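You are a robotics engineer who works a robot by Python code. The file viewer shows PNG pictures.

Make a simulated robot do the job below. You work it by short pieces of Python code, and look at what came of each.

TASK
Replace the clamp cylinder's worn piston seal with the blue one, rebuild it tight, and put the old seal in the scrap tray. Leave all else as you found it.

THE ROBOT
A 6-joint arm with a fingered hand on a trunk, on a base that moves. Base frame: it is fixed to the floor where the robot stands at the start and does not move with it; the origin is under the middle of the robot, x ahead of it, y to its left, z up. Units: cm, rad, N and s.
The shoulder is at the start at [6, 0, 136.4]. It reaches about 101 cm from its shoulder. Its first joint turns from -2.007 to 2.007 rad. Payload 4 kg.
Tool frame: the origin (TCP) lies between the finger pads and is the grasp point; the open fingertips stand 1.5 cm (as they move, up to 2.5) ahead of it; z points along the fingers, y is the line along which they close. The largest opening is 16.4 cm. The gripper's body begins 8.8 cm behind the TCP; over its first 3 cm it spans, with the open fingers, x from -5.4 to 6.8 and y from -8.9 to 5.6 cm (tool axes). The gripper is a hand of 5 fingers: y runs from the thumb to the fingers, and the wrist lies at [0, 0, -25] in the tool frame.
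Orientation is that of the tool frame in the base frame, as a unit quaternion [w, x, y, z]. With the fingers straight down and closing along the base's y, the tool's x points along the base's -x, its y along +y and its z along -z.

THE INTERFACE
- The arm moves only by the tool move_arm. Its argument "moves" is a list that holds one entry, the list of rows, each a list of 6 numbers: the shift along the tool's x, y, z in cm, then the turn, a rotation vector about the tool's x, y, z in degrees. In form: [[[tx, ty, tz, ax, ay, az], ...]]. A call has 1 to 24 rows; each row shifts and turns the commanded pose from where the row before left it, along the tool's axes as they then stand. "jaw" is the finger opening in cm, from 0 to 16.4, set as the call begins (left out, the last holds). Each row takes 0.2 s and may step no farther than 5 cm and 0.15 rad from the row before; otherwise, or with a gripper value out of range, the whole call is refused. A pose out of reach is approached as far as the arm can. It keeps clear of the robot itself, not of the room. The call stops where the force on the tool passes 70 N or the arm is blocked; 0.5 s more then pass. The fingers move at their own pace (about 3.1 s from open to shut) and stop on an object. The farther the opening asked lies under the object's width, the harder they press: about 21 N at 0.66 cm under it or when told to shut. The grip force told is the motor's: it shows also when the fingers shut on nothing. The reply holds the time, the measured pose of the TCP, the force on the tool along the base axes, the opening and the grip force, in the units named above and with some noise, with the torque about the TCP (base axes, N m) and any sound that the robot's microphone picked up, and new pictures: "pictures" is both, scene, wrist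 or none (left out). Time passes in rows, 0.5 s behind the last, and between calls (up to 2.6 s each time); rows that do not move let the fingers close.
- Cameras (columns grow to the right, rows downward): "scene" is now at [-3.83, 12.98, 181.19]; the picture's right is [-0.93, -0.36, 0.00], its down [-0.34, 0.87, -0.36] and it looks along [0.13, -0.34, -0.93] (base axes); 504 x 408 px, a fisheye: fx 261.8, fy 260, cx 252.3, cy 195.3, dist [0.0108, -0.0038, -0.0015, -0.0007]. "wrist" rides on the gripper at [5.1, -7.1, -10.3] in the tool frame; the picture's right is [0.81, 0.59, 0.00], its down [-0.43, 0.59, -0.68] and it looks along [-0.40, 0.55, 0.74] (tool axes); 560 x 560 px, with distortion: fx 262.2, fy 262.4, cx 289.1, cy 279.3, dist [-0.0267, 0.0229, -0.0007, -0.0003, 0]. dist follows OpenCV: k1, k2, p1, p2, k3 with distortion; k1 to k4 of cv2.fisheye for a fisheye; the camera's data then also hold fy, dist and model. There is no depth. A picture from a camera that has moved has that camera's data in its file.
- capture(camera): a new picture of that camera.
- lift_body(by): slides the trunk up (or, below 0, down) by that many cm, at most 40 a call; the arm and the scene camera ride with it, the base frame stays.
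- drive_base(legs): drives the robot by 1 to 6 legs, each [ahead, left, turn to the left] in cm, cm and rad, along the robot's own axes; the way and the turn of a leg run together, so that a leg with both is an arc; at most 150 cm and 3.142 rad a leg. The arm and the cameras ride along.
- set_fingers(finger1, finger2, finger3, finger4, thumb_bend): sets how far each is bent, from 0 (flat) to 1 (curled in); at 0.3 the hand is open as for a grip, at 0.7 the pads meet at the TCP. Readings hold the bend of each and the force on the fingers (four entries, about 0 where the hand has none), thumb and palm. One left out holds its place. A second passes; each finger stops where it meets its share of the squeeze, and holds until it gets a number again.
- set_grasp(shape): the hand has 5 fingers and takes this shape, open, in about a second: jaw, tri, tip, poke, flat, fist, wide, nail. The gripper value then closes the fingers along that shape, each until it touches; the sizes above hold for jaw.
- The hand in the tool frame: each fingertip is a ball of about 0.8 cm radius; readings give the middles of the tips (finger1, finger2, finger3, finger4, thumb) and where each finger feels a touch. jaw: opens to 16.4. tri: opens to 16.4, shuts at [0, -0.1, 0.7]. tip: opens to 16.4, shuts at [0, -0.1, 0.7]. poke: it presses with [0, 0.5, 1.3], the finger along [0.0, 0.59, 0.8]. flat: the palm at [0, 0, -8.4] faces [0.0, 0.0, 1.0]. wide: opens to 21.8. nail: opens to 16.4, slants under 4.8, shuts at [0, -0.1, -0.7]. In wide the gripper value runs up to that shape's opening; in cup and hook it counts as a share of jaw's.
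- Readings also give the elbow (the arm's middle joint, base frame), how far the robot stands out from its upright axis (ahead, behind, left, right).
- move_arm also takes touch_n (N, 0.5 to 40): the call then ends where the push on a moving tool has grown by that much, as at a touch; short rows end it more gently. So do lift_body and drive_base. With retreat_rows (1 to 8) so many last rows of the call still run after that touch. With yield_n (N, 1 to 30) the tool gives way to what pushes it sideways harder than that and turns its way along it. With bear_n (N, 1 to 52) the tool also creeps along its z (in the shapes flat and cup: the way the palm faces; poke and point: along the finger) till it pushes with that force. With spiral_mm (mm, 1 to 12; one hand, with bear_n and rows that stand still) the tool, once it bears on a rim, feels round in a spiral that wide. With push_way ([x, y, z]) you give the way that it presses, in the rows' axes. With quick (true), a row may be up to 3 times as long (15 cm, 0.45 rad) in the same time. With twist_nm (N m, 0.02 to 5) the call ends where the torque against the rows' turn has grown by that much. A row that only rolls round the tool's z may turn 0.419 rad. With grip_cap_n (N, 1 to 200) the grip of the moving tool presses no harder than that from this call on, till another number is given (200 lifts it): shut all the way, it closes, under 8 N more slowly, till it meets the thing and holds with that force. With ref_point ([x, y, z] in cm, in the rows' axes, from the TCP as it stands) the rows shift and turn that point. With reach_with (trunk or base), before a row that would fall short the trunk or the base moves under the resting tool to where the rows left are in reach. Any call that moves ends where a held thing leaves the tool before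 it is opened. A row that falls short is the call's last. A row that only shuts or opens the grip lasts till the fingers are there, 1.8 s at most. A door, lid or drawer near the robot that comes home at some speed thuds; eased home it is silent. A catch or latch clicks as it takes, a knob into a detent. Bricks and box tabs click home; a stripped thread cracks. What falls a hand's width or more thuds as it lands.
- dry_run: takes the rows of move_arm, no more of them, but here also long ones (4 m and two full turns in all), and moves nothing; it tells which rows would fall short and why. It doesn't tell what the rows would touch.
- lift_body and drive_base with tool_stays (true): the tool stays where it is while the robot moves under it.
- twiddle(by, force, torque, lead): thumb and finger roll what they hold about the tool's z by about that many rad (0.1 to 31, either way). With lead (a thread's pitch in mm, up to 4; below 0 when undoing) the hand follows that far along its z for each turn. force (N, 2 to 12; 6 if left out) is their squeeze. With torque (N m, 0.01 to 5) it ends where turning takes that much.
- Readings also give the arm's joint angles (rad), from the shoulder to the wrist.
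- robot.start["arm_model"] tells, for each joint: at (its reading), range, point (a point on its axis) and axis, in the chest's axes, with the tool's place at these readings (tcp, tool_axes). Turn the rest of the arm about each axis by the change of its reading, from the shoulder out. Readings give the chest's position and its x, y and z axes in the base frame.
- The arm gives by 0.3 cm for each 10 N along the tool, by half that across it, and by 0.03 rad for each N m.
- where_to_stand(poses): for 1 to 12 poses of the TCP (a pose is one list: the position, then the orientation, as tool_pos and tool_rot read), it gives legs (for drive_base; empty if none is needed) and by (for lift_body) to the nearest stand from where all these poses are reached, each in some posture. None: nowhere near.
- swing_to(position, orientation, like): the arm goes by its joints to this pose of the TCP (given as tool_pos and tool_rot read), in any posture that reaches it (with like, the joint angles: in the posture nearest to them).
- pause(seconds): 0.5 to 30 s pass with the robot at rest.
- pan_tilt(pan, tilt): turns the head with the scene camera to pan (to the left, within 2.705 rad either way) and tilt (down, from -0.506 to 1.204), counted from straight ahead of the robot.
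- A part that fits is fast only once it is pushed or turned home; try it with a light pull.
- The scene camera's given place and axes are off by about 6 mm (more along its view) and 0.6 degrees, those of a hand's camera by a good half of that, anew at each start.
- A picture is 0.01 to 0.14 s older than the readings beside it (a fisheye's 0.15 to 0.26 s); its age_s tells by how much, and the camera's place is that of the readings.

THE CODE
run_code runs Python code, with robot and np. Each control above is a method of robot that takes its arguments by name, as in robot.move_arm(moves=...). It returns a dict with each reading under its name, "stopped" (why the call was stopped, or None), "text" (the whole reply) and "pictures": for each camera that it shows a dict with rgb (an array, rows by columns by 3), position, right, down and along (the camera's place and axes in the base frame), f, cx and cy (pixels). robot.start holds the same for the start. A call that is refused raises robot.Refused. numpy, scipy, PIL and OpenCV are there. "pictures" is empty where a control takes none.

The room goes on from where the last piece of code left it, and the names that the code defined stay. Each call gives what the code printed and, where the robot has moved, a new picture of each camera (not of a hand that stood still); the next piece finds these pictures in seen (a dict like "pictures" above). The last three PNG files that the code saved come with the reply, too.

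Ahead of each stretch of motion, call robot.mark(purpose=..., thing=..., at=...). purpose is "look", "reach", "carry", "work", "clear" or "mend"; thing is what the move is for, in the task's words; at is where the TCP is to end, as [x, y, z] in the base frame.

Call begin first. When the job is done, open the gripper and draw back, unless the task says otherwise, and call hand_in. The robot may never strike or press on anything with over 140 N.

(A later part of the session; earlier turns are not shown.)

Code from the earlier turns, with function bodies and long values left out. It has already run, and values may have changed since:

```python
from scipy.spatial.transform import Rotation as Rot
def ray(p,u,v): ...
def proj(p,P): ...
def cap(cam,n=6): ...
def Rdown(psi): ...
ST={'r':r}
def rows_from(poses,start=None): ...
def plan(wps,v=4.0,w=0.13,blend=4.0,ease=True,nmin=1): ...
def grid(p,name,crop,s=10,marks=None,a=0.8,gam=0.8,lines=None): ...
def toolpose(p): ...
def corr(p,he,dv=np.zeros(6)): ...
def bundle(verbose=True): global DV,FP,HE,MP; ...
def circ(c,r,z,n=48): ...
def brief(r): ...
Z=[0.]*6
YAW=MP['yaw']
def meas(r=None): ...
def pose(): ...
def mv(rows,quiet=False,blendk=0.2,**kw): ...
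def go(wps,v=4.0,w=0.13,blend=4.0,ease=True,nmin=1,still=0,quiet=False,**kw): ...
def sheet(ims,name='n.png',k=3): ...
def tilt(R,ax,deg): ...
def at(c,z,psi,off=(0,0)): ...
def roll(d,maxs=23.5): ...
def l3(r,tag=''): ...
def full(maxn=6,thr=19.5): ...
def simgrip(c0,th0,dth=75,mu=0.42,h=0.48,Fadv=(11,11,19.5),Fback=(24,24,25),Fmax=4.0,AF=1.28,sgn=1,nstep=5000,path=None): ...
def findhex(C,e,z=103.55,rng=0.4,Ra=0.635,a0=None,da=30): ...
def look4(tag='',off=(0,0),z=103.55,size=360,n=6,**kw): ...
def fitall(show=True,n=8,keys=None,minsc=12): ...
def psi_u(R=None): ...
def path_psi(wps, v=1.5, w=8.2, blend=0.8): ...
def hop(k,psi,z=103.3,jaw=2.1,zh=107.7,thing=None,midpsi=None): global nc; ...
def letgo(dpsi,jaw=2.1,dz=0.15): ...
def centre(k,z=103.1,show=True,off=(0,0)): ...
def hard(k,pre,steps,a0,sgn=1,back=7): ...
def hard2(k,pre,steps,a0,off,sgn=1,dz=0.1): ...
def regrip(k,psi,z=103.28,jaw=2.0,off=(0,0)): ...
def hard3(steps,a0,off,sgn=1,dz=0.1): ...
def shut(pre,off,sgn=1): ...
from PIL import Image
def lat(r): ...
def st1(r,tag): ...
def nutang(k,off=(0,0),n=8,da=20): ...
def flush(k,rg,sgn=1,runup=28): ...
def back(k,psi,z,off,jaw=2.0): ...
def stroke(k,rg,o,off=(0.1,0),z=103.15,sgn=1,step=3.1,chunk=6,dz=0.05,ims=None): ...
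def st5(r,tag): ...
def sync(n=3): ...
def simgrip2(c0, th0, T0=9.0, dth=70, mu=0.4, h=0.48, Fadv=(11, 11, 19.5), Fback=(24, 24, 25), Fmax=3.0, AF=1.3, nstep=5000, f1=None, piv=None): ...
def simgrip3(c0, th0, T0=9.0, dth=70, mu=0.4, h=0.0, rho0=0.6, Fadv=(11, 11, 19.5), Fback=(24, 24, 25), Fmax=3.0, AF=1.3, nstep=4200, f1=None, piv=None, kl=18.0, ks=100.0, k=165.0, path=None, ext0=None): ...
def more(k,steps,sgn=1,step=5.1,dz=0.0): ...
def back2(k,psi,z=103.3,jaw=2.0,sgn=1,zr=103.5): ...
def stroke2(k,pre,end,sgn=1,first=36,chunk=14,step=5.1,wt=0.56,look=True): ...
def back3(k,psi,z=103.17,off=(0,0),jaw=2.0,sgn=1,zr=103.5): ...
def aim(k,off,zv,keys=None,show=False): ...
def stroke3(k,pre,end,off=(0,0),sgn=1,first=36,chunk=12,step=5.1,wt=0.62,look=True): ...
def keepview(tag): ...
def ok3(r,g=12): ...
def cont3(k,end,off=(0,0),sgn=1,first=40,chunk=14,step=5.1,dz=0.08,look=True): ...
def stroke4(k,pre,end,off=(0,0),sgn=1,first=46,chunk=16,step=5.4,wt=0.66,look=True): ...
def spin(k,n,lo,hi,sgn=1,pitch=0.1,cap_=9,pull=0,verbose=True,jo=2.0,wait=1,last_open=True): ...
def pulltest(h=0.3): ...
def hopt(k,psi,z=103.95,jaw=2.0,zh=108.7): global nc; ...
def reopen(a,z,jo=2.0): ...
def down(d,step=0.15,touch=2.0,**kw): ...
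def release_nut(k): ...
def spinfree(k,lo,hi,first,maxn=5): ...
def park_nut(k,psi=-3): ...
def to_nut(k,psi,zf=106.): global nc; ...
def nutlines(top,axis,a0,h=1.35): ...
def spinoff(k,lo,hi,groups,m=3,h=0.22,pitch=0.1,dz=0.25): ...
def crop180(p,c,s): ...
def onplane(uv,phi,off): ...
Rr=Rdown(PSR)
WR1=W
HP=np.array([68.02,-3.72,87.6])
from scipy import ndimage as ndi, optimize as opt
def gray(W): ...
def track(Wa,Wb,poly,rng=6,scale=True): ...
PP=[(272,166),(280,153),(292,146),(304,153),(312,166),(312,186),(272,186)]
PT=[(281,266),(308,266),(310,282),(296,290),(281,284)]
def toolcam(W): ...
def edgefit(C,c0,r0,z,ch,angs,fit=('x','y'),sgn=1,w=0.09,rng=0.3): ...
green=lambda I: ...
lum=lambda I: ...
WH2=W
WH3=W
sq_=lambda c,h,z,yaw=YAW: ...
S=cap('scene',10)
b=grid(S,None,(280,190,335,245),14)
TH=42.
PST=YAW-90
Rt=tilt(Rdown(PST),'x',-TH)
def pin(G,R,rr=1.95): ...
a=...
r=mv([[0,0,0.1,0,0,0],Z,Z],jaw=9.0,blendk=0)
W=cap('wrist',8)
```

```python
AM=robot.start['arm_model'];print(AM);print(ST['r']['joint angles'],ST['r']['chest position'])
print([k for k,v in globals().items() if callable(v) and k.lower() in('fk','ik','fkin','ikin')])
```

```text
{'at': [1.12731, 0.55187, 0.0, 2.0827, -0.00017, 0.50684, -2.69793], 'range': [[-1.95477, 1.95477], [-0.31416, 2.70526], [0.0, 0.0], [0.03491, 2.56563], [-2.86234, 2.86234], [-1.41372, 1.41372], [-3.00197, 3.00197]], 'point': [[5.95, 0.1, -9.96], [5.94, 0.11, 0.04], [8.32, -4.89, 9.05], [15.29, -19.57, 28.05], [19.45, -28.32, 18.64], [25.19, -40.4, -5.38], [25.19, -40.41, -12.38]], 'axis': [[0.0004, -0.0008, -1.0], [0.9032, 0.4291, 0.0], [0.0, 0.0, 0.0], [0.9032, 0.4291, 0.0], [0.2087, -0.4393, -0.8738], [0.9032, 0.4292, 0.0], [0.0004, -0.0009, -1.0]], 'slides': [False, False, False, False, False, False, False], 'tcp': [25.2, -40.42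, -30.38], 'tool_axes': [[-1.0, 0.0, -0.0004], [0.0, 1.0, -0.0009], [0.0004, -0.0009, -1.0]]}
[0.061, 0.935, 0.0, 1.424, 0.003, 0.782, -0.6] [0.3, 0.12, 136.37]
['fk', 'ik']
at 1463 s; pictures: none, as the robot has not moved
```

```python
def FK(q,chest):
    T=np.eye(4)
    for i in range(7):
        ax=np.array(AM['axis'][i],float)
        if np.linalg.norm(ax)<0.5: continue
        Rj=Rot.from_rotvec(ax/np.linalg.norm(ax)*(q[i]-AM['at'][i])).as_matrix();pt=np.array(AM['point'][i]);M=np.eye(4);M[:3,:3]=Rj;M[:3,3]=pt-Rj@pt;T=T@M
    return T[:3,:3]@np.array(AM['tcp'])+T[:3,3]+chest,T[:3,:3]@np.array(AM['tool_axes']).T
def IK(p,R,q0,chest):
    idx=[0,1,3,4,5,6]
    def f(x):
        q=np.zeros(7);q[idx]=x;a,b=FK(q,chest);return np.r_[(a-p)/30,Rot.from_matrix(b@R.T).as_rotvec()]
    o=opt.least_squares(f,np.array(q0)[idx]);q=np.zeros(7);q[idx]=o.x;return q,o.cost
ch=np.array(ST['r']['chest position']);q0=np.array(ST['r']['joint angles']);print(FK(q0,ch)[0],meas()[0])
def trace(poses,q0,ch,n=6):
    p,R=FK(q0,ch);q=q0;out=[]
    for p2,R2 in poses:
        rv=Rot.from_matrix(R2@R.T).as_rotvec()
        for t in np.linspace(0,1,n+1)[1:]: q,c=IK(p+(p2-p)*t,Rot.from_rotvec(rv*t).as_matrix()@R,q,ch)
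        p,R=p2,R2;out.append((q.round(2)[[0,1,3,4,5,6]].tolist(),round(c,5)))
    return out
for dz in(0,-15,-25):
  for d in(0,-25,-45,-90,25,45,90):
    Rv=Rdown(PST+d);R_=tilt(Rv,'x',-TH);c2=ch+[0,0,dz];qq,_=IK(*meas(),q0,c2)
    o=trace([(np.array([68,-3.7,104.]),Rv),pin((68,-3.7,106),R_),pin((68,-3.7,90.3),R_,2.75)],qq,c2,n=4);print(dz,d,o[1:])
```

```text
[ 68.12524199  -3.52451478 103.32328459] [ 68.23  -3.65 103.12]
0 0 [([0.11, 0.7, 2.03, -0.36, -0.33, 0.21], np.float64(0.0)), ([0.11, 1.11, 1.82, -0.23, -0.53, 0.07], np.float64(0.0))]
0 -25 [([-0.05, 0.71, 2.0, -2.31, 0.38, 2.67], np.float64(0.0)), ([-0.05, 1.12, 1.79, -2.57, 0.53, 2.96], np.float64(0.0))]
0 -45 [([-0.14, 0.76, 1.89, -1.63, 0.53, 2.36], np.float64(0.0)), ([-0.14, 1.15, 1.68, -1.92, 0.57, 2.7], np.float64(0.0))]
0 -90 [([-0.21, 0.99, 1.4, -0.85, 1.07, 2.27], np.float64(0.0)), ([-0.2, 1.35, 1.17, -0.91, 0.99, 2.38], np.float64(0.0))]
0 25 [([0.25, 0.75, 1.93, 1.79, 0.49, -2.42], np.float64(0.0)), ([0.24, 1.14, 1.72, 2.1, 0.55, -2.77], np.float64(0.0))]
0 45 [([0.31, 0.82, 1.76, 1.3, 0.69, -2.27], np.float64(0.0)), ([0.31, 1.2, 1.55, 1.51, 0.66, -2.53], np.float64(0.0))]
0 90 [([0.32, 1.09, 1.2, 0.71, 1.26, -2.32], np.float64(0.0)), ([0.31, 1.45, 0.93, 0.73, 1.19, -2.39], np.float64(0.0))]
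-15 0 [([0.11, 0.35, 2.07, 1.6, 0.12, -1.73], np.float64(0.0)), ([0.11, 0.71, 2.02, 2.79, 0.34, -2.93], np.float64(0.0))]
-15 -25 [([-0.05, 0.37, 2.04, -1.42, 0.28, 1.73], np.float64(0.0)), ([-0.04, 0.73, 1.99, -2.32, 0.38, 2.68], np.float64(0.0))]
-15 -45 [([-0.14, 0.44, 1.92, -1.18, 0.58, 1.83], np.float64(0.0)), ([-0.14, 0.78, 1.88, -1.64, 0.53, 2.37], np.float64(0.0))]
-15 -90 [([-0.21, 0.73, 1.44, -0.78, 1.22, 2.09], np.float64(0.0)), ([-0.2, 1.0, 1.4, -0.86, 1.06, 2.27], np.float64(0.0))]
-15 25 [([0.25, 0.42, 1.96, 1.24, 0.5, -1.8], np.float64(0.0)), ([0.25, 0.76, 1.92, 1.8, 0.49, -2.43], np.float64(0.0))]
-15 45 [([0.31, 0.52, 1.79, 1.03, 0.8, -1.91], np.float64(0.0)), ([0.31, 0.84, 1.75, 1.31, 0.69, -2.28], np.float64(0.0))]
-15 90 [([0.32, 0.85, 1.24, 0.68, 1.42, -2.18], np.float64(0.0)), ([0.31, 1.1, 1.19, 0.71, 1.26, -2.32], np.float64(0.0))]
-25 0 [([0.11, 0.18, 2.01, 0.47, 0.26, -0.58], np.float64(0.0)), ([0.11, 0.47, 2.07, 2.39, 0.17, -2.53], np.float64(0.0))]
-25 -25 [([-0.05, 0.2, 1.98, -0.8, 0.39, 1.08], np.float64(0.0)), ([-0.04, 0.49, 2.04, -1.83, 0.28, 2.16], np.float64(0.0))]
-25 -45 [([-0.14, 0.29, 1.86, -0.92, 0.69, 1.51], np.float64(0.0)), ([-0.14, 0.56, 1.92, -1.35, 0.55, 2.03], np.float64(0.0))]
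-25 -90 [([-0.21, 0.61, 1.37, -0.74, 1.36, 1.95], np.float64(0.0)), ([-0.2, 0.82, 1.45, -0.81, 1.16, 2.16], np.float64(0.0))]
-25 25 [([0.25, 0.26, 1.9, 0.92, 0.61, -1.42], np.float64(0.0)), ([0.25, 0.53, 1.96, 1.45, 0.48, -2.04], np.float64(0.0))]
-25 45 [([0.31, 0.38, 1.73, 0.89, 0.92, -1.68], np.float64(0.0)), ([0.31, 0.63, 1.8, 1.13, 0.75, -2.04], np.float64(0.0))]
-25 90 [([0.32, 0.74, 1.16, 0.67, 1.56, -2.07], np.float64(0.0)), ([0.31, 0.92, 1.25, 0.69, 1.35, -2.24], np.float64(0.0))]
at 1463 s; pictures: none, as the robot has not moved
```

```python
PST=YAW-180;Rt=tilt(Rdown(PST),'x',-TH);RH=np.array([68.06,-3.72])
robot.mark(purpose='reach',thing='piston top (grey sleeve)',at=pin((*RH,92.5),Rt)[0].round(2).tolist())
for i in range(4):
    r=robot.set_fingers(finger1=0.565,finger4=0.565);ST['r']=r
    if min(r['bend'][0],r['bend'][3])>0.54: break
print(i,r['bend'],r['fingertips'])
wps=[pin((*RH,102.8),Rdown(-100)),pin((*RH,102.6),tilt(Rdown(-150),'x',-8)),pin((*RH,101.5),tilt(Rdown(PST),'x',-26)),pin((*RH,99),Rt),pin((*RH,94.6),Rt)]
rows=rows_from(plan(wps,1.6,0.14,1.0,True,1));print(len(rows),robot.dry_run(moves=[[list(map(float,x)) for x in rows[:24]]])['text'][:100])
r=go(wps,v=1.6,w=0.14,blend=1.0,still=1);print(r['joint angles'],r['bend'],r['fingertips'])
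W=cap('wrist',10);WS1=W;C=corr(W,HE)
L=[circ(RH,1.95,91.45),circ(RH,1.2,93.0),circ(RH,1.95,87.6)]
sheet([grid(C,None,(215,150,375,330),4.6),grid(C,None,(215,150,375,330),4.6,lines=[proj(C,l) for l in L])],k=2)
```

```text
3 [0.56, 0.48, 0.48, 0.56, 0.48] [[3.59, -1.19, 0.67], [3.09, 4.33, 0.62], [-3.07, 4.27, 0.76], [-3.44, -1.02, 0.71], [0.0, -5.32, 0.64]]
22 every row is in reach
fingertips at the last pose, as now bent (base frame): [[71.6, -3.1, 94.1], [7
t 1473.1 p [68.06, -3.67, 95.42] psi -176.5 F [-1.0, -0.4, 0.3] M [0.0, -0.05, -0.01] w 3.94 gf 0.1 ff [0.0, 0.0, 0.0, 0.0, 0.1, 0.0] 
   >> stops so far: 3, the hardest at 118 N
[-0.208, 1.239, 0.0, 1.257, -0.902, 1.002, 2.367] [0.56, 0.48, 0.48, 0.56, 0.48] [[3.44, -1.1, 0.68], [3.09, 4.33, 0.62], [-3.07, 4.27, 0.76], [-3.44, -1.02, 0.71], [0.0, -5.32, 0.64]]
at 1473 s; pictures: scene, wrist, n.png
```

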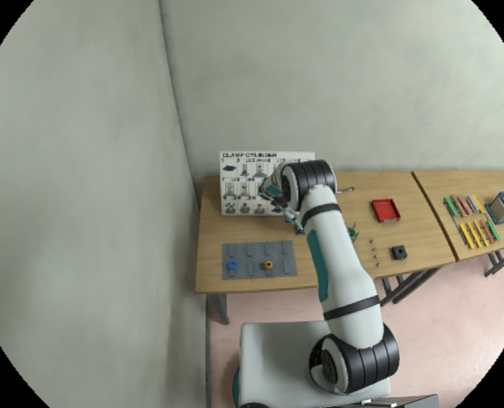

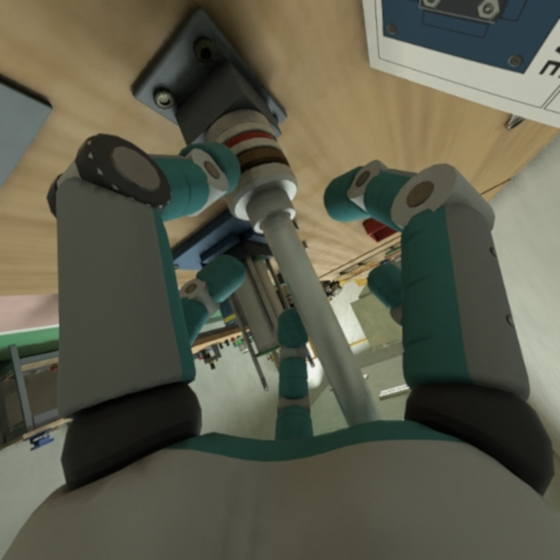

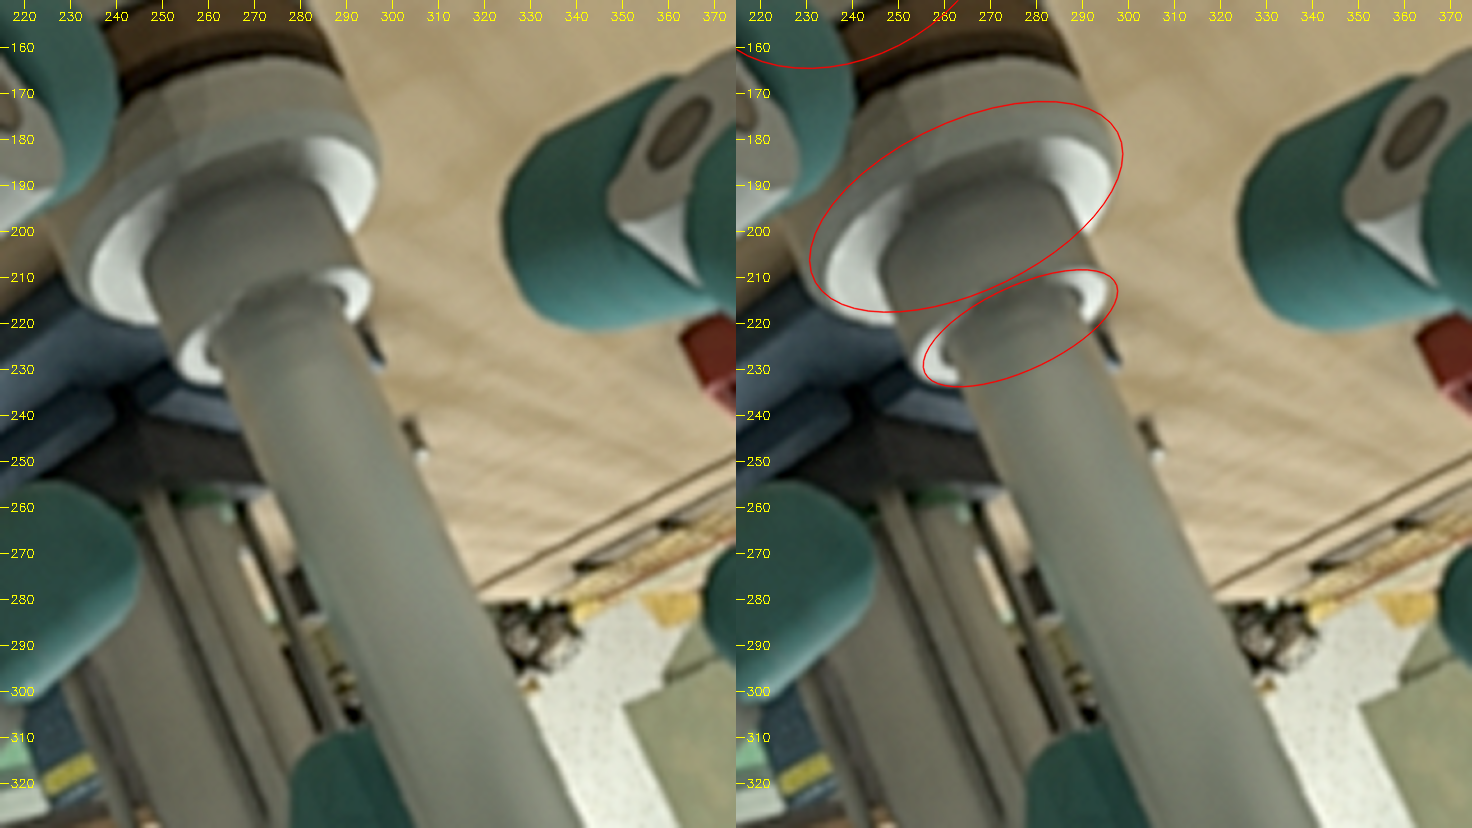

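```python
def oncyl(C,uv,c,rad):
    o,d=ray(C,*uv);a=d[:2]@d[:2];b=2*d[:2]@(o[:2]-c);cc=(o[:2]-c)@(o[:2]-c)-rad**2;t=(-b-np.sqrt(max(b*b-4*a*cc,0)))/(2*a);return o+t*d
pc,Rc=toolpose(W);print(pc,C['position'],pc+Rc@np.array([0,-0.6,0.6]))
vd=RH-C['position'][:2];vd/=np.linalg.norm(vd);side=np.array([-vd[1],vd[0]]);print(vd,side)
c=RH-side*0.12
zs=np.arange(87.0,92.6,0.02);img=C['rgb'].astype(float);prof=[]
a0=np.degrees(np.arctan2(-vd[1],-vd[0]))
an=np.radians(a0+np.arange(-10,41,2.))
for z in zs:
    uv=proj(C,np.stack([c[0]+1.95*np.cos(an),c[1]+1.95*np.sin(an),np.full(len(an),z)],1));prof.append([ndi.map_coordinates(img[...,k],[uv[:,1],uv[:,0]],order=1).mean() for k in range(3)])
prof=np.array(prof);print([(round(z,1),p.round().astype(int).tolist()) for z,p in zip(zs[::5],prof[::5])])
L=[circ(c,1.95,z) for z in(87.6,90,91.8)]+[circ(c,1.2,93.05)]
sheet([grid(C,None,(190,90,310,245),6,gam=0.65),grid(C,None,(190,90,310,245),6,gam=0.65,lines=[proj(C,l) for l in L])],k=2)
```

```text
[67.98730334 -3.72796368 95.40413665] [71.96911079  8.69595412 98.47002862] [67.9872381  -3.68218625 94.55684424]
[-0.30031275 -0.95384079] [ 0.95384079 -0.30031275]
[(np.float64(87.0), [40, 42, 35]), (np.float64(87.1), [40, 42, 35]), (np.float64(87.2), [40, 42, 35]), (np.float64(87.3), [39, 41, 35]), (np.float64(87.4), [34, 36, 30]), (np.float64(87.5), [25, 26, 20]), (np.float64(87.6), [48, 46, 37]), (np.float64(87.7), [70, 67, 54]), (np.float64(87.8), [73, 70, 55]), (np.float64(87.9), [74, 71, 56]), (np.float64(88.0), [74, 71, 55]), (np.float64(88.1), [74, 71, 55]), (np.float64(88.2), [74, 72, 56]), (np.float64(88.3), [71, 70, 55]), (np.float64(88.4), [77, 76, 60]), (np.float64(88.5), [82, 83, 65]), (np.float64(88.6), [81, 82, 65]), (np.float64(88.7), [78, 81, 65]), (np.float64(88.8), [64,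 69, 55]), (np.float64(88.9), [45, 48, 38]), (np.float64(89.0), [47, 41, 33]), (np.float64(89.1), [51, 39, 31]), (np.float64(89.2), [50, 40, 31]), (np.float64(89.3), [50, 47, 37]), (np.float64(89.4), [61, 68, 56]), (np.float64(89.5), [61, 72, 59]), (np.float64(89.6), [59, 71, 58]), (np.float64(89.7), [57, 69, 58]), (np.float64(89.8), [44, 58, 48]), (np.float64(89.9), [31, 44, 36]), (np.float64(90.0), [35, 46, 37]), (np.float64(90.1), [38, 48, 37]), (np.float64(90.2), [39, 49, 39]), (np.float64(90.3), [40, 50, 40]), (np.float64(90.4), [41, 51, 41]), (np.float64(90.5), [36, 48, 40]), (np.float64(90.6), [32, 45, 39]), (np.float64(90.7), [30, 45, 39]), (np.float64(90.8), [34, 48, 42]), (np.float64(90.9), [52, 66, 57]), (np.float64(91.0), [60, 73, 62]), (np.float64(91.1), [62, 73, 62]), (np.float64(91.2), [67, 72, 59]), (np.float64(91.3), [69, 69, 54]), (np.float64(91.4), [70, 68, 53]), (np.float64(91.5), [72, 73, 60]), (np.float64(91.6), [76, 79, 69]), (np.float64(91.7), [76, 81, 71]), (np.float64(91.8), [78, 83, 73]), (np.float64(91.9), [94, 98, 89]), (np.float64(92.0), [97, 101, 92]), (np.float64(92.1), [90, 94, 86]), (np.float64(92.2), [85, 89, 81]), (np.float64(92.3), [82, 86, 78]), (np.float64(92.4), [82, 86, 77]), (np.float64(92.5), [84, 88, 79])]
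at 1473 s; pictures: n.png
```

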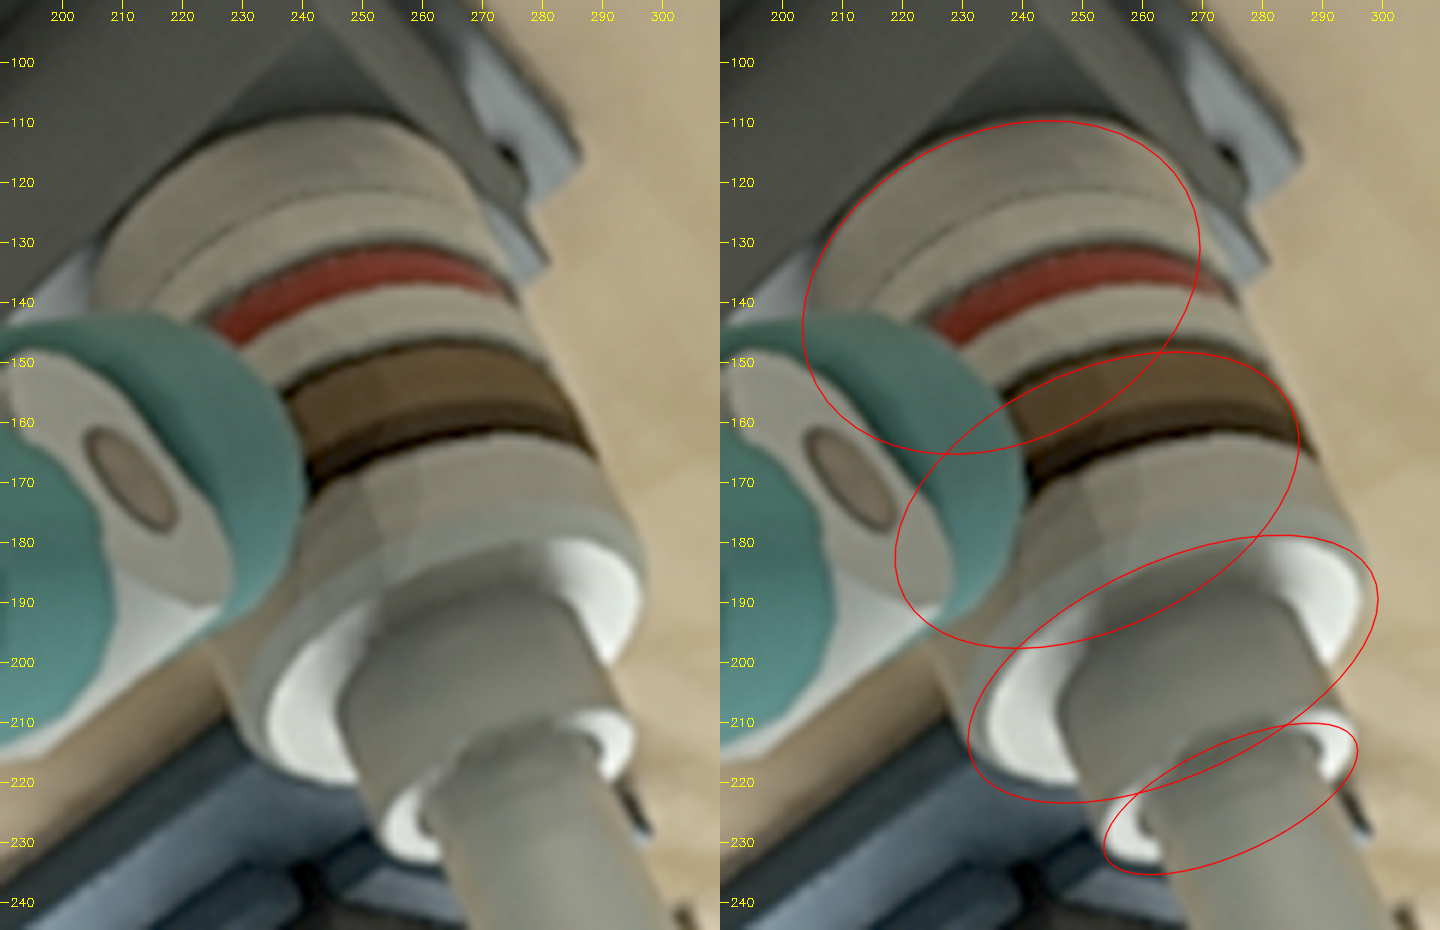

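```python
def goG(G,W,R,rr=2.75,**kw):
    pc,Rc=toolpose(W);q=np.array(G)-R@np.array([0,-rr*np.sin(np.radians(18)),0.62]);return go([(pose()[0]+q-pc,R)],**kw)
r=goG((67.95,-3.74,91.2),W,Rt,v=1.0,touch_n=4,still=1);print(r['fingertips'])
def stackview(W,r,crop=(200,140,380,300),s=4,zs=(89.85,90.85,91.5),name='n.png',c=None):
    C=corr(W,HE);pc,Rc=toolpose(W);t=np.array(r['fingertips'])@Rc.T+pc;c=RH if c is None else c
    print('pc',pc.round(2),'tips',t[[0,3,4]].round(2).tolist())
    L=[circ(c,1.95,z) for z in zs]+[t[[0,3]]]
    sheet([grid(C,None,crop,s,gam=0.65),grid(C,None,crop,s,gam=0.65,lines=[proj(C,l) for l in L],marks=proj(C,t[[0,3]]))],k=2,name=name);return C
W=cap('wrist',10);C=stackview(W,r,c=np.array([67.98,-3.74]))
```

```text
t 1475.0 p [68.18, -4.06, 92.2] psi -176.5 F [0.2, 0.1, -0.5] M [0.01, -0.02, -0.04] w 3.94 gf 0.0 ff [0.0, 0.0, 0.0, 0.0, 0.0, 0.0] 
   >> stops so far: 3, the hardest at 118 N
[[3.44, -1.1, 0.68], [3.09, 4.33, 0.62], [-3.07, 4.27, 0.76], [-3.44, -1.02, 0.71], [0.0, -5.32, 0.64]]
pc [68.14 -4.02 92.1 ] tips [[71.56, -3.44, 90.86], [64.7, -3.94, 90.88], [67.93, -0.49, 88.07]]
at 1475 s; pictures: scene, wrist, n.png
```

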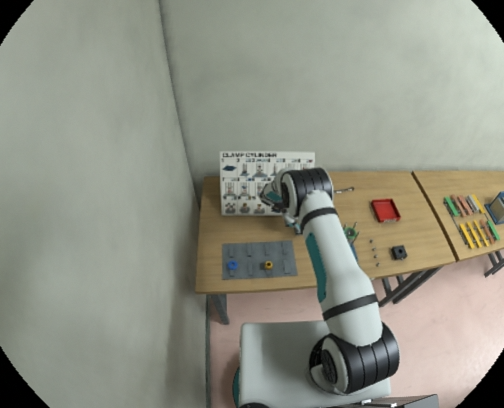

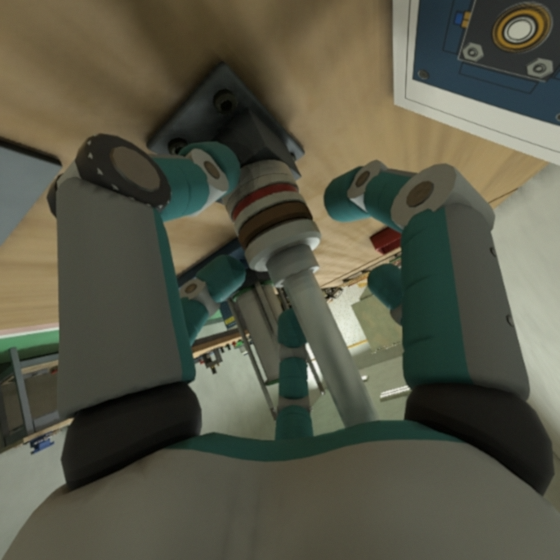

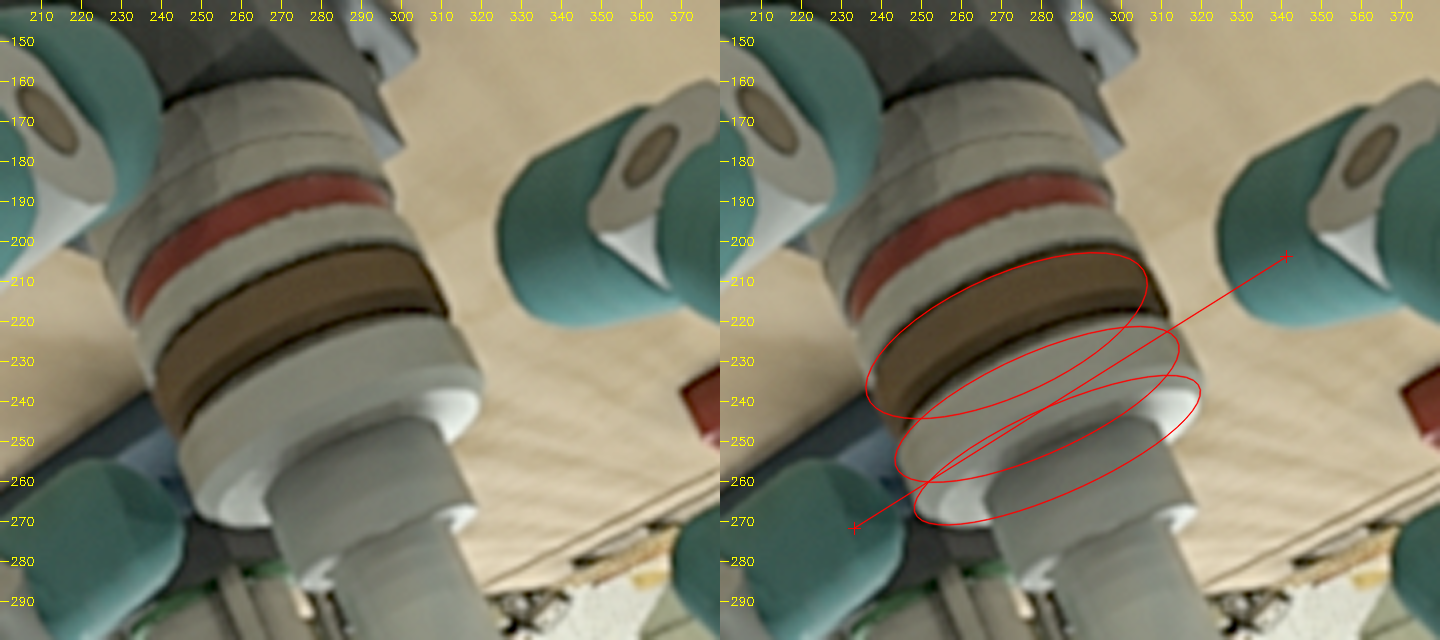

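```python
p,R=pose();d=R.T@np.array([-0.07,0.12,0.02])
r=mv([[*d,0,0,0]],grip_cap_n=10,blendk=0);print(r['bend'])
for i in range(3):
    r=robot.set_fingers(finger1=0.66,finger4=0.66);ST['r']=r;brief(r);print(r['bend'],r['fingertips'],r.get('touch'))
    if min(r['finger forces'][0],r['finger forces'][3])>4: break
W=cap('wrist',10);WS2=W;C=stackview(W,r,c=np.array([68.04,-3.74]))
```

```text
t 1475.5 p [67.99, -3.87, 92.2] psi -176.5 F [0.5, -0.1, 1.1] M [0.02, -0.01, -0.03] w 3.94 gf 0.0 ff [0.1, 0.0, 0.0, 0.0, 0.0, 0.1] 
   >> stops so far: 3, the hardest at 118 N
[0.56, 0.48, 0.48, 0.56, 0.48]
t 1476.8 p [68.01, -3.86, 92.2] psi -176.5 F [0.11, 0.13, -0.02] M [0.01, -0.03, 0.0] w 3.71 gf 0.2 ff [0.5, 0.0, 0.0, 0.1, 0.1, 0.0] 
   >> stops so far: 3, the hardest at 118 N
[0.59, 0.48, 0.48, 0.59, 0.48] [[2.76, -0.85, 0.88], [3.09, 4.33, 0.62], [-3.07, 4.27, 0.76], [-2.65, -0.94, 0.85], [0.0, -5.32, 0.64]] [[2.02, -0.85, 0.78], None, None, None, None]
t 1477.8 p [67.99, -3.84, 92.21] psi -176.5 F [0.33, 0.77, 0.15] M [-0.01, 0.01, -0.03] w 3.72 gf 1.8 ff [1.5, 0.1, 0.1, 1.7, 0.0, 0.1] 
   >> stops so far: 3, the hardest at 118 N
[0.59, 0.48, 0.48, 0.61, 0.48] [[2.73, -0.86, 0.95], [3.09, 4.33, 0.62], [-3.07, 4.27, 0.76], [-2.39, -0.74, 0.81], [0.0, -5.32, 0.64]] [[2.07, -0.9, 0.93], None, None, [-1.75, -0.82, 0.9], None]
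t 1478.7 p [68.0, -3.84, 92.2] psi -176.5 F [-0.45, 0.34, -0.08] M [0.01, -0.01, 0.0] w 3.74 gf 2.6 ff [2.9, 0.0, 0.0, 3.0, 0.0, 0.0] 
   >> stops so far: 3, the hardest at 118 N
[0.59, 0.48, 0.48, 0.61, 0.48] [[2.6, -0.8, 1.01], [3.09, 4.33, 0.62], [-3.07, 4.27, 0.76], [-2.32, -0.68, 0.89], [0.0, -5.32, 0.64]] [[2.05, -0.88, 0.93], None, None, [-1.8, -0.85, 0.91], None]
pc [67.95 -3.85 92.16] tips [[70.55, -3.77, 90.88], [65.64, -4.07, 91.03], [67.74, -0.32, 88.13]]
at 1479 s; pictures: scene, wrist, n.png
```

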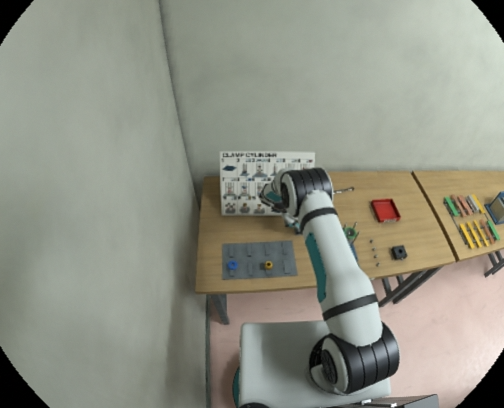

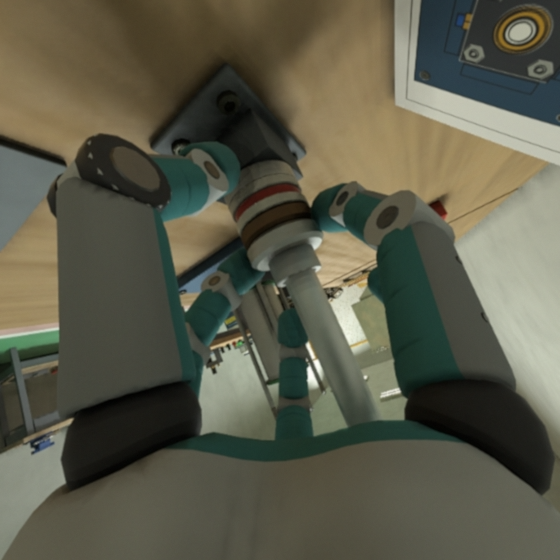

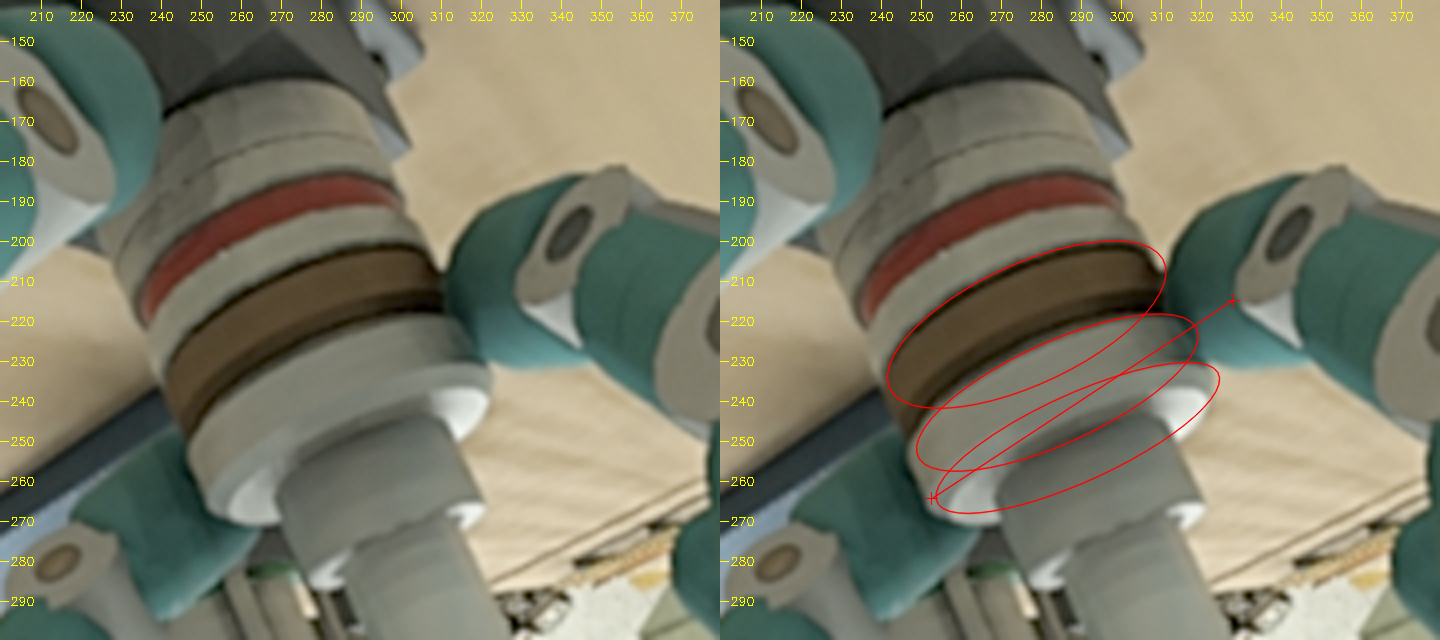

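```python
r=robot.set_fingers(finger1=0.66,finger4=0.66);ST['r']=r;brief(r);print(r['bend'],r['fingertips'],r.get('touch'))
def vrows(dz,n,dxy=(0,0)):
    p,R=pose();d=R.T@np.array([dxy[0],dxy[1],dz])/n;return [[*d,0,0,0]]*n
robot.mark(purpose='work',thing='piston top (slide it up the rod)',at=[68.0,-3.85,107.0])
r=mv(vrows(0.6,4)+vrows(0.6,2)+[Z]*2,touch_n=5,blendk=0);print(r['bend'],r['fingertips'],r.get('touch'))
W=cap('wrist',10);C=stackview(W,r,crop=(190,110,380,300),s=3.8,c=np.array([68.04,-3.74]))
```

```text
t 1479.6 p [68.01, -3.83, 92.2] psi -176.5 F [0.02, 0.38, 0.38] M [0.01, 0.01, 0.0] w 3.74 gf 3.0 ff [3.2, 0.1, 0.0, 3.0, 0.1, 0.1] 
   >> stops so far: 3, the hardest at 118 N
[0.59, 0.48, 0.48, 0.61, 0.48] [[2.6, -0.8, 1.01], [3.09, 4.33, 0.62], [-3.07, 4.27, 0.76], [-2.32, -0.68, 0.89], [0.0, -5.32, 0.64]] [[1.99, -0.95, 0.95], None, None, [-1.73, -0.79, 0.93], None]
t 1481.6 p [68.02, -3.95, 93.64] psi -176.5 F [0.36, -0.32, 0.45] M [0.04, 0.01, 0.0] w 3.57 gf 2.1 ff [2.0, 0.0, 0.1, 1.8, 0.0, 0.1] 
   >> stops so far: 3, the hardest at 118 N
[0.62, 0.48, 0.48, 0.64, 0.48] [[2.09, -0.68, 0.81], [3.09, 4.33, 0.62], [-3.07, 4.27, 0.76], [-1.78, -0.46, 0.71], [0.0, -5.32, 0.64]] [[1.96, -1.13, 1.72], None, None, [-1.62, -0.91, 1.64], None]
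pc [67.95 -3.89 93.55] tips [[70.04, -3.79, 92.5], [66.19, -4.13, 92.71], [67.74, -0.36, 89.52]]
at 1482 s; pictures: scene, wrist, n.png
```

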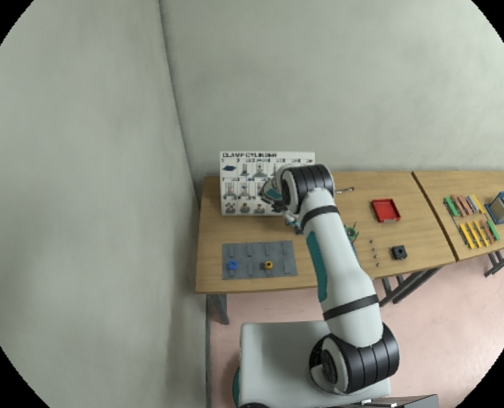

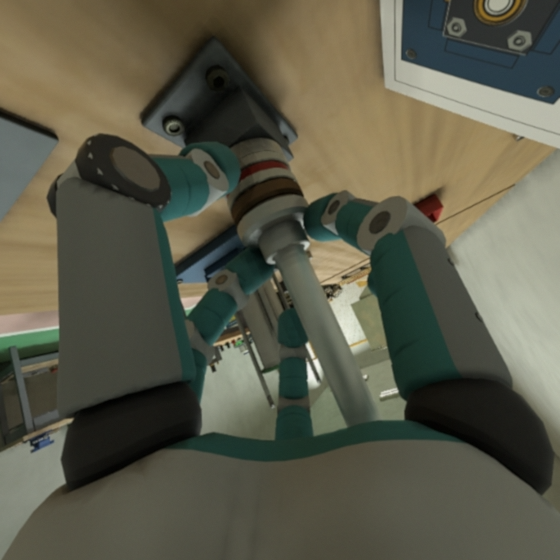

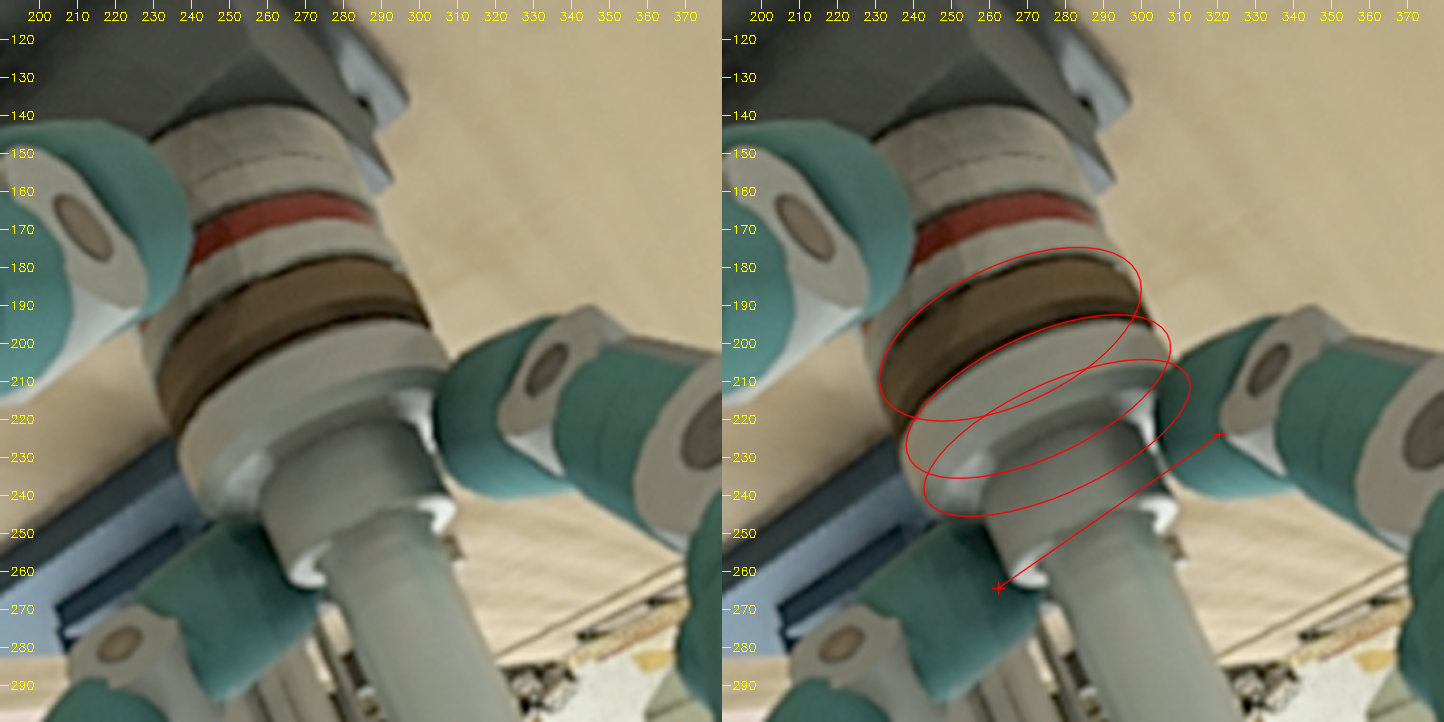

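```python
robot.mark(purpose='reach',thing='piston top (grey sleeve)',at=[68.1,-3.9,93.6])
r=mv(vrows(0.0,1,(0.1,0.05)),grip_cap_n=200,blendk=0,quiet=True)
for i in range(3):
    r=robot.set_fingers(finger1=0.72,finger4=0.72);ST['r']=r;brief(r);print(r['bend'],r['fingertips'][0],r['fingertips'][3],r.get('touch'))
    if min(r['finger forces'][0],r['finger forces'][3])>6: break
W=cap('wrist',10);C=stackview(W,r,crop=(190,110,380,300),s=3.8,c=np.array([68.04,-3.74]))
```

```text
t 1483.2 p [68.01, -3.81, 93.63] psi -176.4 F [-1.43, 0.93, 2.15] M [0.0, 0.02, 0.01] w 3.63 gf 3.3 ff [2.2, 0.0, 0.0, 4.2, 0.0, 0.1] 
   >> stops so far: 3, the hardest at 118 N
[0.63, 0.48, 0.48, 0.64, 0.48] [1.95, -0.48, 1.09] [-1.84, -0.44, 0.9] [[1.64, -1.0, 1.8], None, None, [-1.42, -0.69, 1.46], None]
t 1484.1 p [68.03, -3.81, 93.61] psi -176.4 F [-0.41, 1.64, 1.97] M [0.03, 0.02, -0.04] w 3.68 gf 6.6 ff [5.2, 0.0, 0.0, 7.3, 0.0, 0.0] 
   >> stops so far: 3, the hardest at 118 N
[0.63, 0.48, 0.48, 0.64, 0.48] [1.95, -0.48, 1.09] [-1.58, -0.26, 0.95] [[1.7, -0.95, 1.88], None, None, [-1.4, -0.57, 1.43], None]
t 1485.0 p [68.02, -3.81, 93.6] psi -176.5 F [-0.6, 1.76, 2.08] M [0.04, 0.02, 0.01] w 3.7 gf 7.0 ff [5.9, 0.0, 0.0, 7.9, 0.0, 0.0] 
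   >> stops so far: 3, the hardest at 118 N
[0.63, 0.48, 0.48, 0.64, 0.48] [1.95, -0.48, 1.09] [-1.58, -0.26, 0.95] [[1.68, -0.89, 1.9], None, None, [-1.43, -0.59, 1.53], None]
pc [68.05 -3.77 93.52] tips [[70.03, -4.02, 92.4], [66.51, -4.31, 92.64], [67.85, -0.24, 89.49]]
at 1485 s; pictures: scene, wrist, n.png
```

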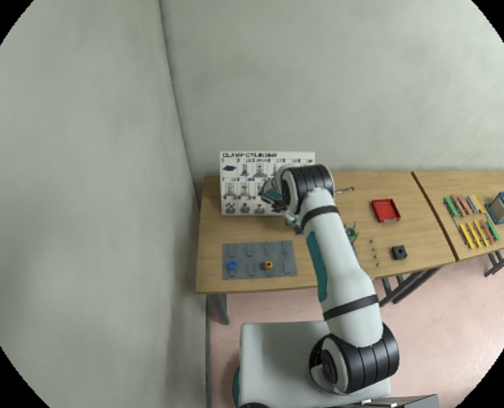

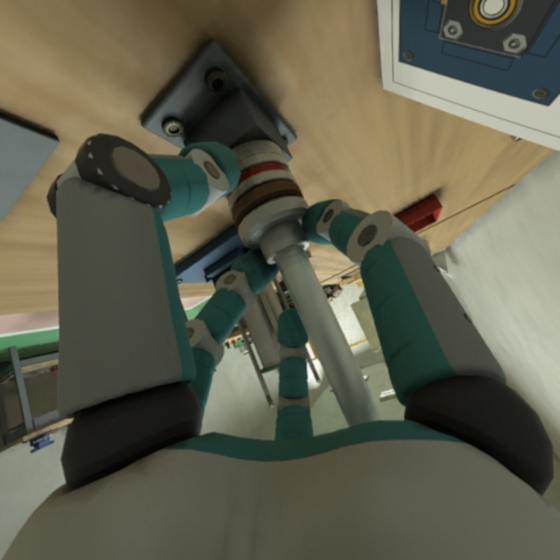

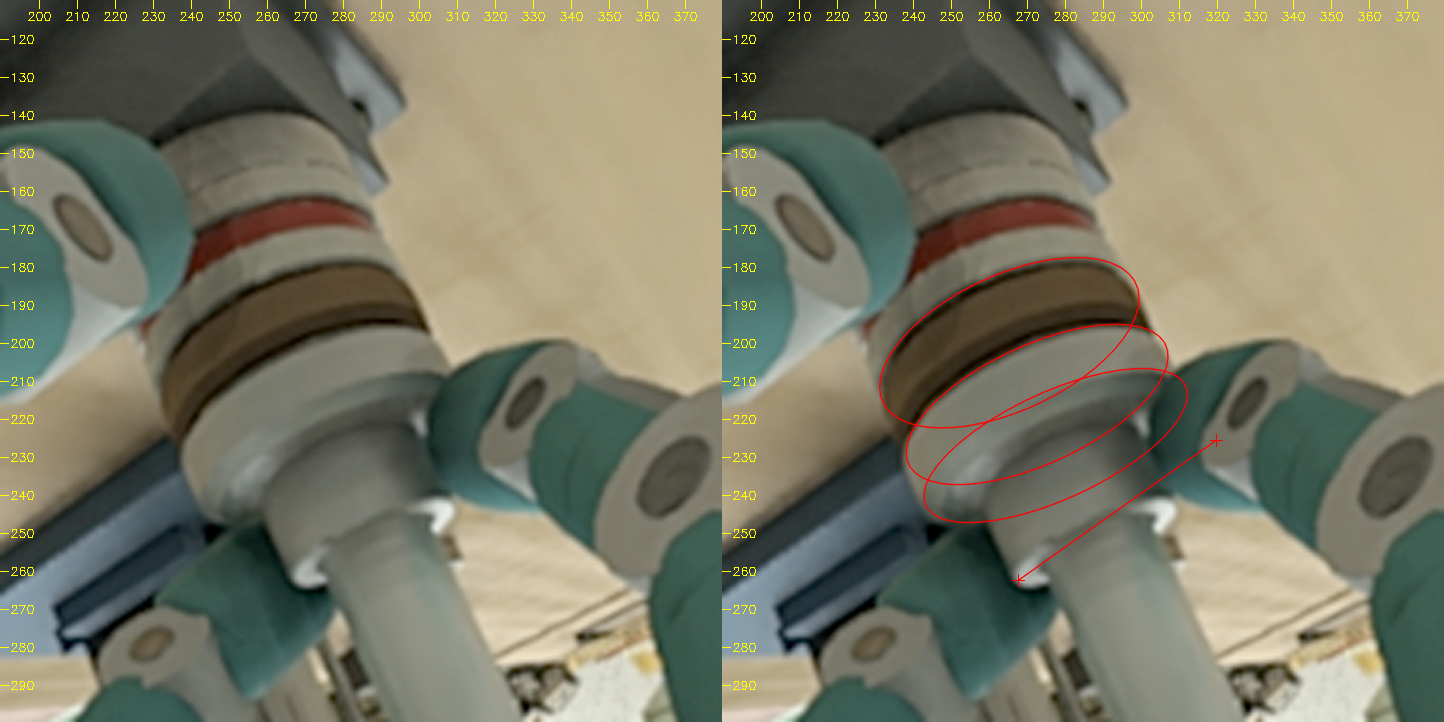

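```python
robot.mark(purpose='work',thing='piston top (slide it up the rod)',at=[68.0,-3.85,107.0])
def pl(r,tag=''):
    p,R=meas(r);t=np.array(r['fingertips']);tc=r.get('touch') or [None]*5
    w=[None if tc[i] is None else (p+R@np.array(tc[i])).round(2).tolist() for i in(0,3)]
    print(tag,'t',r['time_s'],'z',p[2],'F',r.get('mean force',r['force']),'ff',r['finger forces'][0],r['finger forces'][3],'tips',(p+t[[0,3]]@R.T).round(2).tolist(),'touch',w,(r['stopped'] or '')[:60])
    for l in r['text'].split('\n'):
        k=l.split(':')[0]
        if k not in robot.start and l.strip() and not k.startswith(('joints allow','mean force','stopped in','touch','stops so')): print('   >>',l)
ims=[]
for i in range(3):
    r=mv(vrows(0.17,1)+[Z]*2,blendk=0,quiet=True);pl(r)
    W=cap('wrist',5);ims.append(grid(corr(W,HE),None,(215,125,345,275),3.7,gam=0.65))
sheet(ims)
```

```text
t 1485.7 z 93.56 F [-0.33, 0.46, -0.95] ff 5.0 6.0 tips [[69.85, -4.08, 92.6], [66.39, -4.23, 92.62]] touch [[69.41, -4.02, 92.25], [66.98, -4.37, 92.2]] 
 t 1486.4 z 93.74 F [-0.13, 0.27, -3.11] ff 4.9 5.5 tips [[69.97, -4.12, 92.66], [66.67, -4.24, 92.74]] touch [[69.32, -3.99, 92.6], [67.17, -4.06, 92.61]] 
 t 1487.1 z 93.94 F [-0.37, 0.07, -3.92] ff 5.1 5.3 tips [[70.02, -4.09, 92.87], [66.75, -4.27, 92.85]] touch [[69.37, -3.93, 92.9], [67.18, -4.09, 92.91]]
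at 1487 s; pictures: scene, wrist, n.png
```

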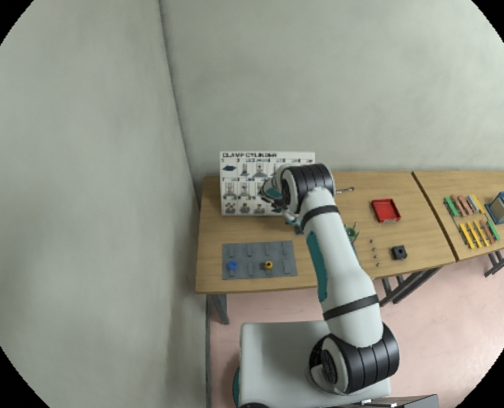

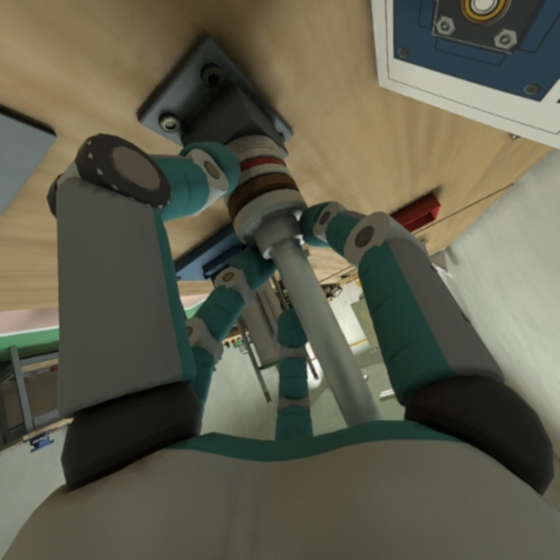

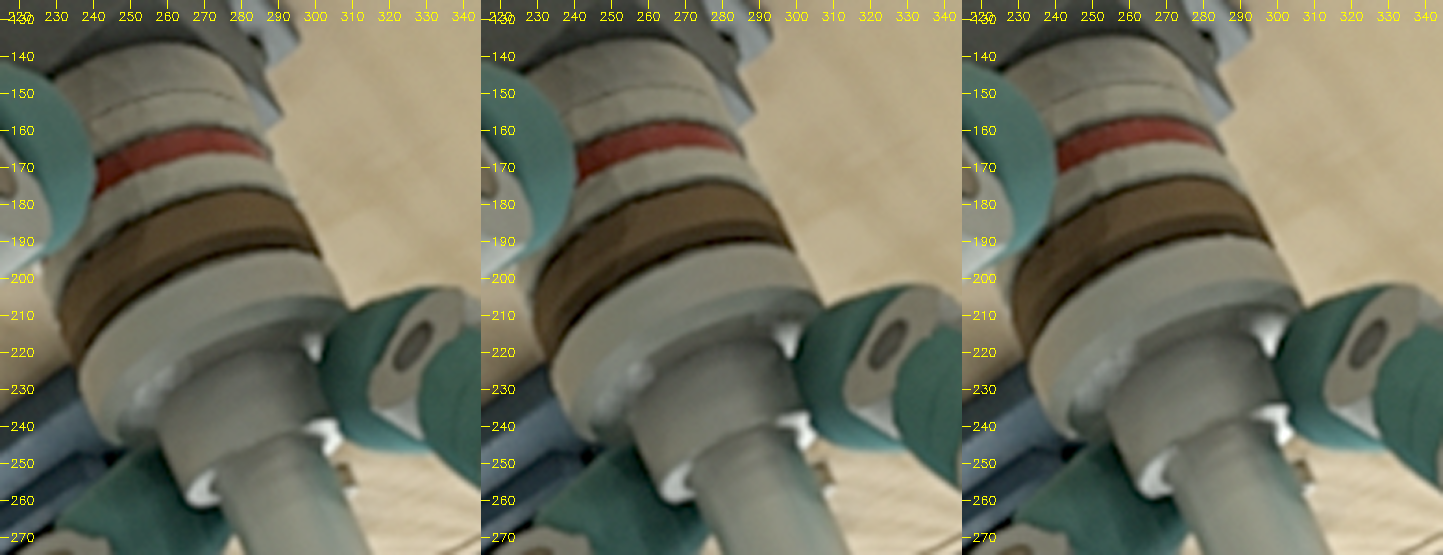

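```python
W=cap('wrist',14);WS3=W;C=corr(W,HE)
L=[sq_(np.array([68.04,-3.76]),2.05,87.55),circ((68.04,-3.76),1.95,87.55),circ((68.04,-3.76),1.95,90.85),circ((68.04,-3.76),1.2,92.95),circ((68.04,-3.76),.8,102)]
sheet([grid(corr(WS1,HE),None,(190,70,330,260),5,gam=0.55,lines=[proj(corr(WS1,HE),l) for l in L]),grid(C,None,(190,80,330,270),5,gam=0.55,lines=[proj(C,l) for l in L])],k=2)
sheet([grid(corr(WS1,HE),None,(250,200,400,440),3.5,gam=0.55,lines=[proj(corr(WS1,HE),l) for l in L]),grid(C,None,(250,200,400,440),3.5,gam=0.55,lines=[proj(C,l) for l in L])],k=2,name='a.png')
```

```text
at 1487 s; pictures: n.png, a.png
```

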